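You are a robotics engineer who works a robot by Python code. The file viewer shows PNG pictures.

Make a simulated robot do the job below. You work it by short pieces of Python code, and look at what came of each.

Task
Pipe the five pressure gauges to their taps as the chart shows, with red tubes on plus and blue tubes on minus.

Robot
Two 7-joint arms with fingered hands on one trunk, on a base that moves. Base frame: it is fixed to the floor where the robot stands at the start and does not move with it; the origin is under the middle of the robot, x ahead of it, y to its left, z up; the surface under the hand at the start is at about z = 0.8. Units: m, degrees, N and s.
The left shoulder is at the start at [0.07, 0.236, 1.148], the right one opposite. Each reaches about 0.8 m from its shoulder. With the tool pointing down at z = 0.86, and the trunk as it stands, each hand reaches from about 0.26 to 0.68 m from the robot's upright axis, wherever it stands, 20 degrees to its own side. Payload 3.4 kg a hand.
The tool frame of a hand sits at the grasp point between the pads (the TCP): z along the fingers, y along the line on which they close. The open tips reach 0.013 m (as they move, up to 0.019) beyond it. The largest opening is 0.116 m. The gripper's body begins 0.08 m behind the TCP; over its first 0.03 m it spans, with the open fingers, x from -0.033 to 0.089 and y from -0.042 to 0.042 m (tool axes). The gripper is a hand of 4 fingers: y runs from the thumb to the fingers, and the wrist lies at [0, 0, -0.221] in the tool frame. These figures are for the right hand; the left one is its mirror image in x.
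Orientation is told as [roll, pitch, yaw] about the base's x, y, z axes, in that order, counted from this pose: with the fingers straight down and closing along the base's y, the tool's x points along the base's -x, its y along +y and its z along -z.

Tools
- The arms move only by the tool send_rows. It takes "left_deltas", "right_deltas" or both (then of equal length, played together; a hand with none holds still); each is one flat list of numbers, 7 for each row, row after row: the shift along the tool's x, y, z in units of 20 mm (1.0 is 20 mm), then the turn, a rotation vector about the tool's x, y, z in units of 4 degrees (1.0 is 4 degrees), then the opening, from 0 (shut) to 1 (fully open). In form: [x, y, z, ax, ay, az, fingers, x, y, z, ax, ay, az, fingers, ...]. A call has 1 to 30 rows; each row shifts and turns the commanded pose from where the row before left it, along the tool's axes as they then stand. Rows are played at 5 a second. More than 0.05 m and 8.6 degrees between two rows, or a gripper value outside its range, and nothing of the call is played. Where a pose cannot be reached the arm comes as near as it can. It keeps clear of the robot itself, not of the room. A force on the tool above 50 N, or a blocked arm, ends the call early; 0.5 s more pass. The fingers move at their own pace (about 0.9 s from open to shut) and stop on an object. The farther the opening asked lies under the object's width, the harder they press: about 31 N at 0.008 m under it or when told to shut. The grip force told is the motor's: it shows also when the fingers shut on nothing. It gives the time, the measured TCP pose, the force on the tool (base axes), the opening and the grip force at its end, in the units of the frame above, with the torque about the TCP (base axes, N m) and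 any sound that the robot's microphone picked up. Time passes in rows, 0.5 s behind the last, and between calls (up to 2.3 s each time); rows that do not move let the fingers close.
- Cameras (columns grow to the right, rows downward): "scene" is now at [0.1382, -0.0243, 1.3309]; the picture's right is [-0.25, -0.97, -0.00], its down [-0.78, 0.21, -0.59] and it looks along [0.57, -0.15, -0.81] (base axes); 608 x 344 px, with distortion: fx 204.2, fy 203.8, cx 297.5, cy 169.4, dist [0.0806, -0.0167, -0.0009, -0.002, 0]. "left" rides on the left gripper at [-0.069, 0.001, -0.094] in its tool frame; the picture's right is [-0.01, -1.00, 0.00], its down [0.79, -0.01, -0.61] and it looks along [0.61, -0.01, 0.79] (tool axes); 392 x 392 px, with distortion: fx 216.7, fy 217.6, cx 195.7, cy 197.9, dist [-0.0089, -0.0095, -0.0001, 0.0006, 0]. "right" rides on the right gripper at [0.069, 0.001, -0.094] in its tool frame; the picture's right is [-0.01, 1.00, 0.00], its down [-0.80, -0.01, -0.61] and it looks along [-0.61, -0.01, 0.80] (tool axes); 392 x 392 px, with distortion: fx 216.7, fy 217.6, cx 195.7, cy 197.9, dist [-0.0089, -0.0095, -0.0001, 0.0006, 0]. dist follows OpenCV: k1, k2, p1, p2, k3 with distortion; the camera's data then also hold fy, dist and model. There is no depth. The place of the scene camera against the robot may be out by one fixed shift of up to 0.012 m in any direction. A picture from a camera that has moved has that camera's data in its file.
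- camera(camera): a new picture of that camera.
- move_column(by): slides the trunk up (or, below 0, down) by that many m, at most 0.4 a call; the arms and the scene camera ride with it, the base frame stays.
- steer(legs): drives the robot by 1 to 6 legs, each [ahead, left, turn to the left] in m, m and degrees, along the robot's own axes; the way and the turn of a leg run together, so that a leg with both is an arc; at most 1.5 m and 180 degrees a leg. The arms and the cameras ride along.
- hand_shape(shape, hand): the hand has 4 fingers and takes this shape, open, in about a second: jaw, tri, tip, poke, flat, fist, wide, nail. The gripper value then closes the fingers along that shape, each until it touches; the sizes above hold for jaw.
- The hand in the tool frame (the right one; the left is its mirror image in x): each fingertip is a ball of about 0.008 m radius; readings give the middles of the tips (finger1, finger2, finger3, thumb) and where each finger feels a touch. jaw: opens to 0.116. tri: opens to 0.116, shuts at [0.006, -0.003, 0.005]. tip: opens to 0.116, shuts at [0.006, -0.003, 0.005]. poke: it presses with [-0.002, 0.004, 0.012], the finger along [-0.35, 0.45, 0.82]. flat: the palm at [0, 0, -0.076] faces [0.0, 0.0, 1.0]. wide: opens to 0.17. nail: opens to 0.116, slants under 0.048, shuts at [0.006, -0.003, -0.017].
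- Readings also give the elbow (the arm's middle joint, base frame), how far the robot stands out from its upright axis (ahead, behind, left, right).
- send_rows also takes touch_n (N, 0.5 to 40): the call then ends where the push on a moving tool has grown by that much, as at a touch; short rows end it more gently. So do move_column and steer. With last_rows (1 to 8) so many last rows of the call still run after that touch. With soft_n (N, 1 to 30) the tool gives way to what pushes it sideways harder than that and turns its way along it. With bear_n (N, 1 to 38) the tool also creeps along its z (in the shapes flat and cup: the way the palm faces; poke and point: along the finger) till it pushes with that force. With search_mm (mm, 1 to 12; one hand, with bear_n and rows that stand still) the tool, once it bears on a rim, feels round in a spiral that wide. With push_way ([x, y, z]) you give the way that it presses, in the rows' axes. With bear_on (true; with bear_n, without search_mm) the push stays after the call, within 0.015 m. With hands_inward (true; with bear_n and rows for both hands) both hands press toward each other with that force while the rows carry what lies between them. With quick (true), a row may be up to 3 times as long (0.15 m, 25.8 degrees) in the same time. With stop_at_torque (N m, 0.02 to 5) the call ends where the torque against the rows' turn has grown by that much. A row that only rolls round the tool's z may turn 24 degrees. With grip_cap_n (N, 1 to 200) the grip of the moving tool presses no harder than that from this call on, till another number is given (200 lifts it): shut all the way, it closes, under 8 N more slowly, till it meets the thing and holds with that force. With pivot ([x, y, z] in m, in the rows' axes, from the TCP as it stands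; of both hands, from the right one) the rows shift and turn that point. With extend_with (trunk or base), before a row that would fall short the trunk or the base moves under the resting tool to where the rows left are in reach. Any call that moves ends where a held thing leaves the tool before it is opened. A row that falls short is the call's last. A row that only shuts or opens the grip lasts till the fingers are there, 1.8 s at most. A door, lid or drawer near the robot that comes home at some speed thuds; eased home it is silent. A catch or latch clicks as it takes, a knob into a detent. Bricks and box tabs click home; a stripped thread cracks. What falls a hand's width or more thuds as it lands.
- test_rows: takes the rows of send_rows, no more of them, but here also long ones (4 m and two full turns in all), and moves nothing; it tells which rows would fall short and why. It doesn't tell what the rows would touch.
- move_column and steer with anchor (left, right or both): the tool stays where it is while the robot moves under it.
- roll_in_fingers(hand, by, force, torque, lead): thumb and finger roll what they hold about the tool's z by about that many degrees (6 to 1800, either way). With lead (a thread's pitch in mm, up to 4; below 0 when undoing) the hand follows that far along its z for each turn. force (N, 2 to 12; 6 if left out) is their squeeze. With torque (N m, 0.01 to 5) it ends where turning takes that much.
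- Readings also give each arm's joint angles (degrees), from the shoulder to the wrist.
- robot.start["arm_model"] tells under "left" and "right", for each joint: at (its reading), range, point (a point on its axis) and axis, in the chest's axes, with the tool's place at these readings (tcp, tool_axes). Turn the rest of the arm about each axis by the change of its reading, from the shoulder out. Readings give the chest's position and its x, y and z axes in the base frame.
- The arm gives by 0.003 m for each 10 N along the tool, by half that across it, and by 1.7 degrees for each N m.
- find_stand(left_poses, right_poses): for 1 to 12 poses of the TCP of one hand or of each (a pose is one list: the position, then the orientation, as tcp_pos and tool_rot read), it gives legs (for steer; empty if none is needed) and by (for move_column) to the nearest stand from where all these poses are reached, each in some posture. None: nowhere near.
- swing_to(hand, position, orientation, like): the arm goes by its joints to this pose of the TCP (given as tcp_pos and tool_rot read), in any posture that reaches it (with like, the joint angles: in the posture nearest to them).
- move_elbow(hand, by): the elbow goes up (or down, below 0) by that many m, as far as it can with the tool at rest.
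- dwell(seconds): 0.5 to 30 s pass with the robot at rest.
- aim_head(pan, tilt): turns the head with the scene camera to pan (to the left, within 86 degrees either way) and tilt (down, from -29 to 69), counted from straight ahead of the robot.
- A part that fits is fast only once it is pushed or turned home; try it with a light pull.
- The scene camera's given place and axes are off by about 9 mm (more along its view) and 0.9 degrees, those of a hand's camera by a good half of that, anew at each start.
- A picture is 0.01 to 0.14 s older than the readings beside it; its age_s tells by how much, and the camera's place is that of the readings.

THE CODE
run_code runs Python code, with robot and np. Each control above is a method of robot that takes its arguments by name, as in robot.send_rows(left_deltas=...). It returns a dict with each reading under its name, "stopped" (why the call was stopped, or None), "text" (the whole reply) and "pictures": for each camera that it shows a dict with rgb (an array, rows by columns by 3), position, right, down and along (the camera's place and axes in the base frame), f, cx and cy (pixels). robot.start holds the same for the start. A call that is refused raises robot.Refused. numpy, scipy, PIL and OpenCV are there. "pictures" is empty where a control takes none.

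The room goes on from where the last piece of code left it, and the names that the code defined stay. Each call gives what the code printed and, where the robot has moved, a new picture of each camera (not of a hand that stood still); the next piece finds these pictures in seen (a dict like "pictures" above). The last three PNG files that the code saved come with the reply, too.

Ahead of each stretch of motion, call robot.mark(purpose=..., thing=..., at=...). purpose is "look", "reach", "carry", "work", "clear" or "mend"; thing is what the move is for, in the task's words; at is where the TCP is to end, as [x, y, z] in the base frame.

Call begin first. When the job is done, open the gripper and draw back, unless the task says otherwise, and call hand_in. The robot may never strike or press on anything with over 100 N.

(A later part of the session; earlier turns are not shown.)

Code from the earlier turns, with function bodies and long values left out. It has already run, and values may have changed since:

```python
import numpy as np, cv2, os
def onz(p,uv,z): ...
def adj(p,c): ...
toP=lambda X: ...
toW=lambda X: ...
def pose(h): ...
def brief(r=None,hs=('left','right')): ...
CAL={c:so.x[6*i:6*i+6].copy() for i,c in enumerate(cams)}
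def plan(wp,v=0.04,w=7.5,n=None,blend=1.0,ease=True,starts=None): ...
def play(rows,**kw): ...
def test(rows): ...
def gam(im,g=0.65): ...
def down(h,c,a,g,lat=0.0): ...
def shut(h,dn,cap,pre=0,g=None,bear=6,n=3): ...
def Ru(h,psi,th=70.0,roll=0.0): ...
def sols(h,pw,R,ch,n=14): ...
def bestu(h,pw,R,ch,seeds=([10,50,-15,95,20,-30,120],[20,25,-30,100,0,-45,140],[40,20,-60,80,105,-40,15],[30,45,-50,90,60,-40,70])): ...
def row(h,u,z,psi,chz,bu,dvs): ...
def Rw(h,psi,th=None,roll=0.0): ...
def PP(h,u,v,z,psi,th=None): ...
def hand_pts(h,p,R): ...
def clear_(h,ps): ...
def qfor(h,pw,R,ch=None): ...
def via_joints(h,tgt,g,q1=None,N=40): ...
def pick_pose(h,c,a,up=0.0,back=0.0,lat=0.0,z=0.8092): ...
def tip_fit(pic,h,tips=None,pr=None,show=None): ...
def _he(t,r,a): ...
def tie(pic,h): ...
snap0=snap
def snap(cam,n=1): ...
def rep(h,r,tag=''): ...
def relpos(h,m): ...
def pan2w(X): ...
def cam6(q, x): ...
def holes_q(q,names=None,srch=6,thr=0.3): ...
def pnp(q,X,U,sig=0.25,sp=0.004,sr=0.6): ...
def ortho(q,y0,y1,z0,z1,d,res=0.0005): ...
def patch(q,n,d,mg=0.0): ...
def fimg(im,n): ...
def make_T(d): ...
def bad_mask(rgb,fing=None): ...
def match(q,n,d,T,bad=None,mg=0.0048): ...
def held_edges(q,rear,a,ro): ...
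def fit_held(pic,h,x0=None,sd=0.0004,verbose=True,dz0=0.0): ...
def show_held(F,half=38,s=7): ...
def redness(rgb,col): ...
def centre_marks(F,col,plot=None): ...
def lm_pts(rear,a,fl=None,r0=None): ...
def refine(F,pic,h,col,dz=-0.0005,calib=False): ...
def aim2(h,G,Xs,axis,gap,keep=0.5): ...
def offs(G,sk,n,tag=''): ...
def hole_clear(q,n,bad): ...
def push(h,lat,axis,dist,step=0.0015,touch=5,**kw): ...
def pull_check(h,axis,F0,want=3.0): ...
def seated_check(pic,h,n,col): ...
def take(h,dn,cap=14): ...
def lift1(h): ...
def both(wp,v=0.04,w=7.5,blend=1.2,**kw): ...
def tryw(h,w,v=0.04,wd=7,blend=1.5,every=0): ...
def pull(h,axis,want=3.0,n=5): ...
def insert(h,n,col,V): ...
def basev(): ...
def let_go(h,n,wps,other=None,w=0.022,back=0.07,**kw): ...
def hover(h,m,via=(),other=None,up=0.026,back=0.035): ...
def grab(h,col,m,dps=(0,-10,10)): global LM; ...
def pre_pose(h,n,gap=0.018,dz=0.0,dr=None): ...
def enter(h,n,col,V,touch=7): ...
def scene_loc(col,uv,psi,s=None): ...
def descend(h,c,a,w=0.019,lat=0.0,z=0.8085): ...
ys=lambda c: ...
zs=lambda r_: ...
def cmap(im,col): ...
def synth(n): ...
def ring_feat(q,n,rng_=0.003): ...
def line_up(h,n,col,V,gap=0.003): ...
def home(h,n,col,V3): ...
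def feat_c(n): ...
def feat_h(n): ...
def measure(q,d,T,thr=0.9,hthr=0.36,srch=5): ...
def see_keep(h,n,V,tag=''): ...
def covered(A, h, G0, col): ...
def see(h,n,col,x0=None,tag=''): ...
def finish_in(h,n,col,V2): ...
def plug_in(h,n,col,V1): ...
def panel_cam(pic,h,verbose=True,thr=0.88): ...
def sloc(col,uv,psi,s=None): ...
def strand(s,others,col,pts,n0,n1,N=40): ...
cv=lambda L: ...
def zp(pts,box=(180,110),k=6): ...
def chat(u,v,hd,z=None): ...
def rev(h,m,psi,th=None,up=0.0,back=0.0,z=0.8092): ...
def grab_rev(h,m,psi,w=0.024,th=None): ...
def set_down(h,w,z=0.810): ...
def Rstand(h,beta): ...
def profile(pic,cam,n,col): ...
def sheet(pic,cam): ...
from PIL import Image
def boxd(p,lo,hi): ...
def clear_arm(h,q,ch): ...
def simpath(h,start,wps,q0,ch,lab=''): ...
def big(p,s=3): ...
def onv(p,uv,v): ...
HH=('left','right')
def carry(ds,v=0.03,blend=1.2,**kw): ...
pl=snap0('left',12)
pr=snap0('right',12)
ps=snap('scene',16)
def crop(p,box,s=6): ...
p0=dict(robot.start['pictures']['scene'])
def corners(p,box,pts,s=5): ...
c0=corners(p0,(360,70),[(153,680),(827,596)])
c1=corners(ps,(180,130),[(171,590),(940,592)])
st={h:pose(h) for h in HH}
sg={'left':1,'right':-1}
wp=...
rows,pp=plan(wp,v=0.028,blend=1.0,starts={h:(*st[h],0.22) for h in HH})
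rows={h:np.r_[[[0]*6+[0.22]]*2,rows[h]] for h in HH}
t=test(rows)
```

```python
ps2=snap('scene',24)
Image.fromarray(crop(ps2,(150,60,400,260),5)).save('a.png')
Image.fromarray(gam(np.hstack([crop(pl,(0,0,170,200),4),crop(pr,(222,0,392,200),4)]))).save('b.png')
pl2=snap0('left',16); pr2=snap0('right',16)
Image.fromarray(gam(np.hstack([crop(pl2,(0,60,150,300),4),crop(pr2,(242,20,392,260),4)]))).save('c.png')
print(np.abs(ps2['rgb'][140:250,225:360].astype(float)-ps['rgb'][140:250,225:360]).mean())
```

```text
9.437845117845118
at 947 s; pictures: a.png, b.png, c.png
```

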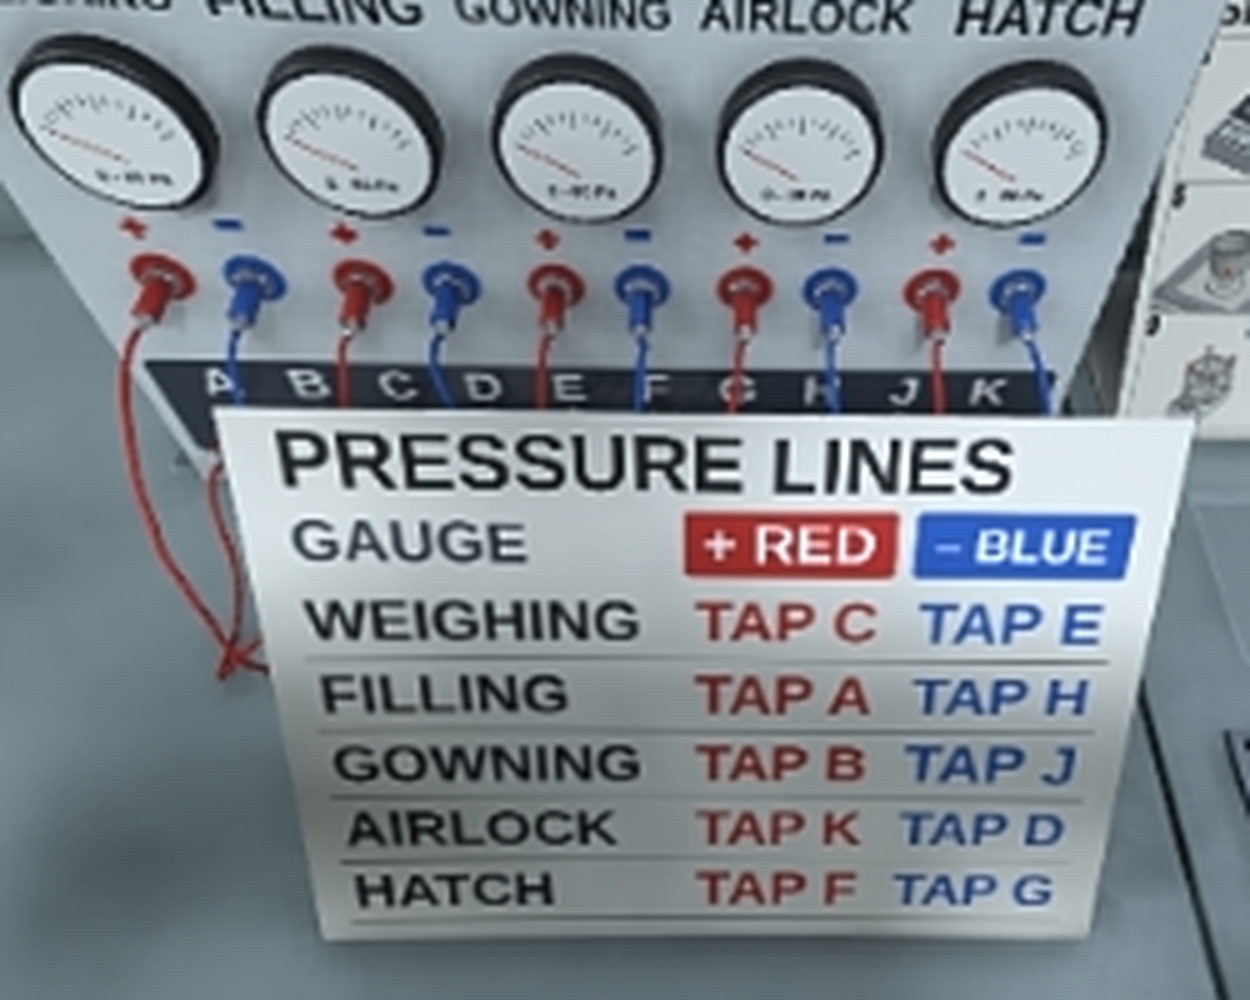

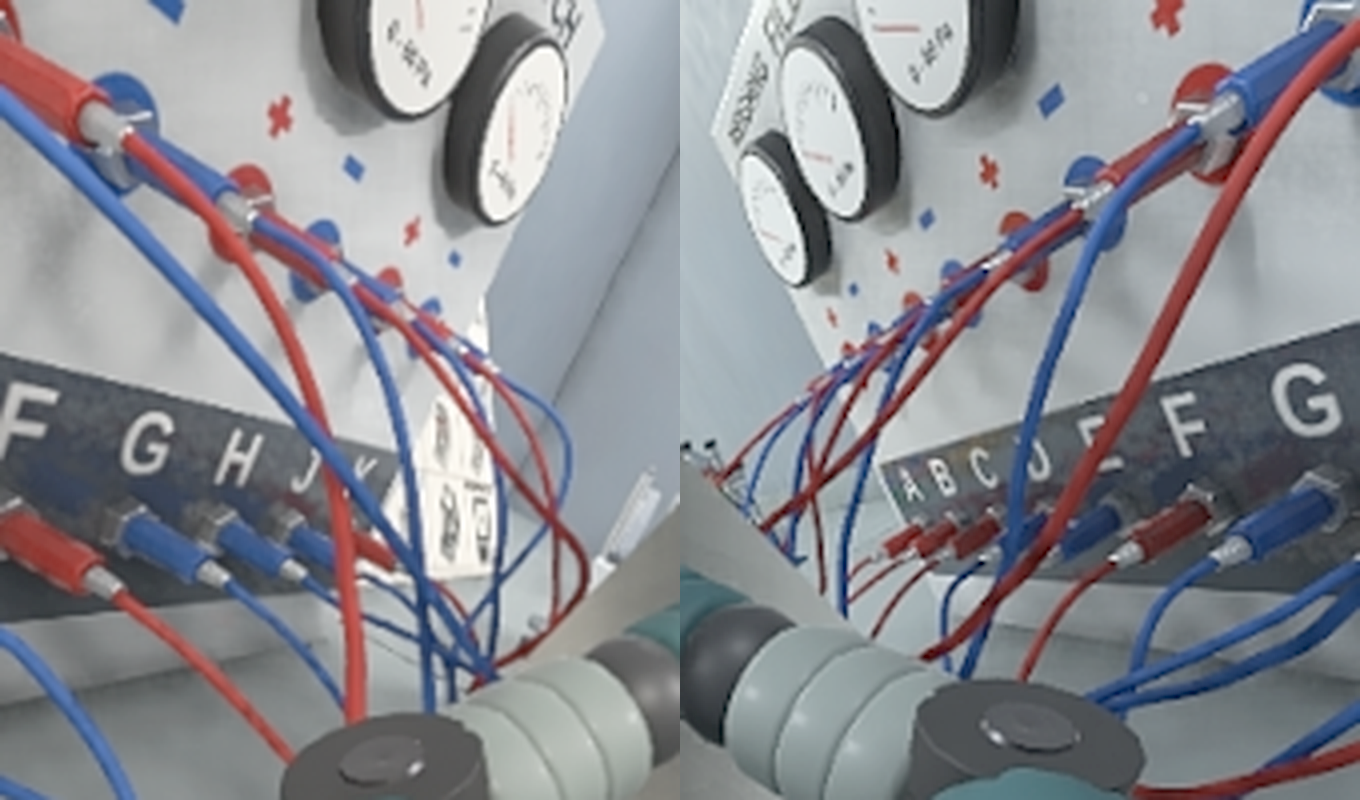

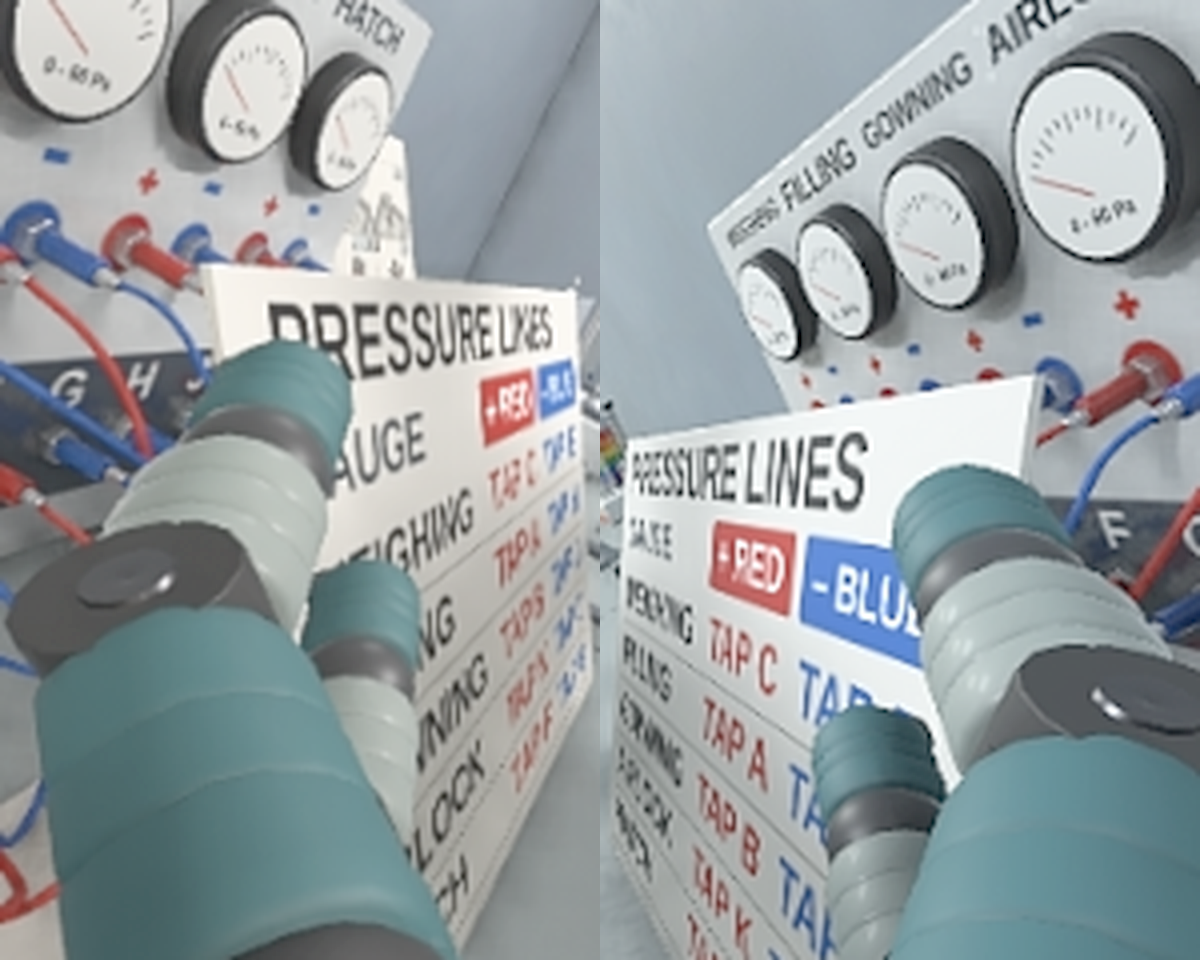

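Request:
hand_in()

```text
Handed in.
```

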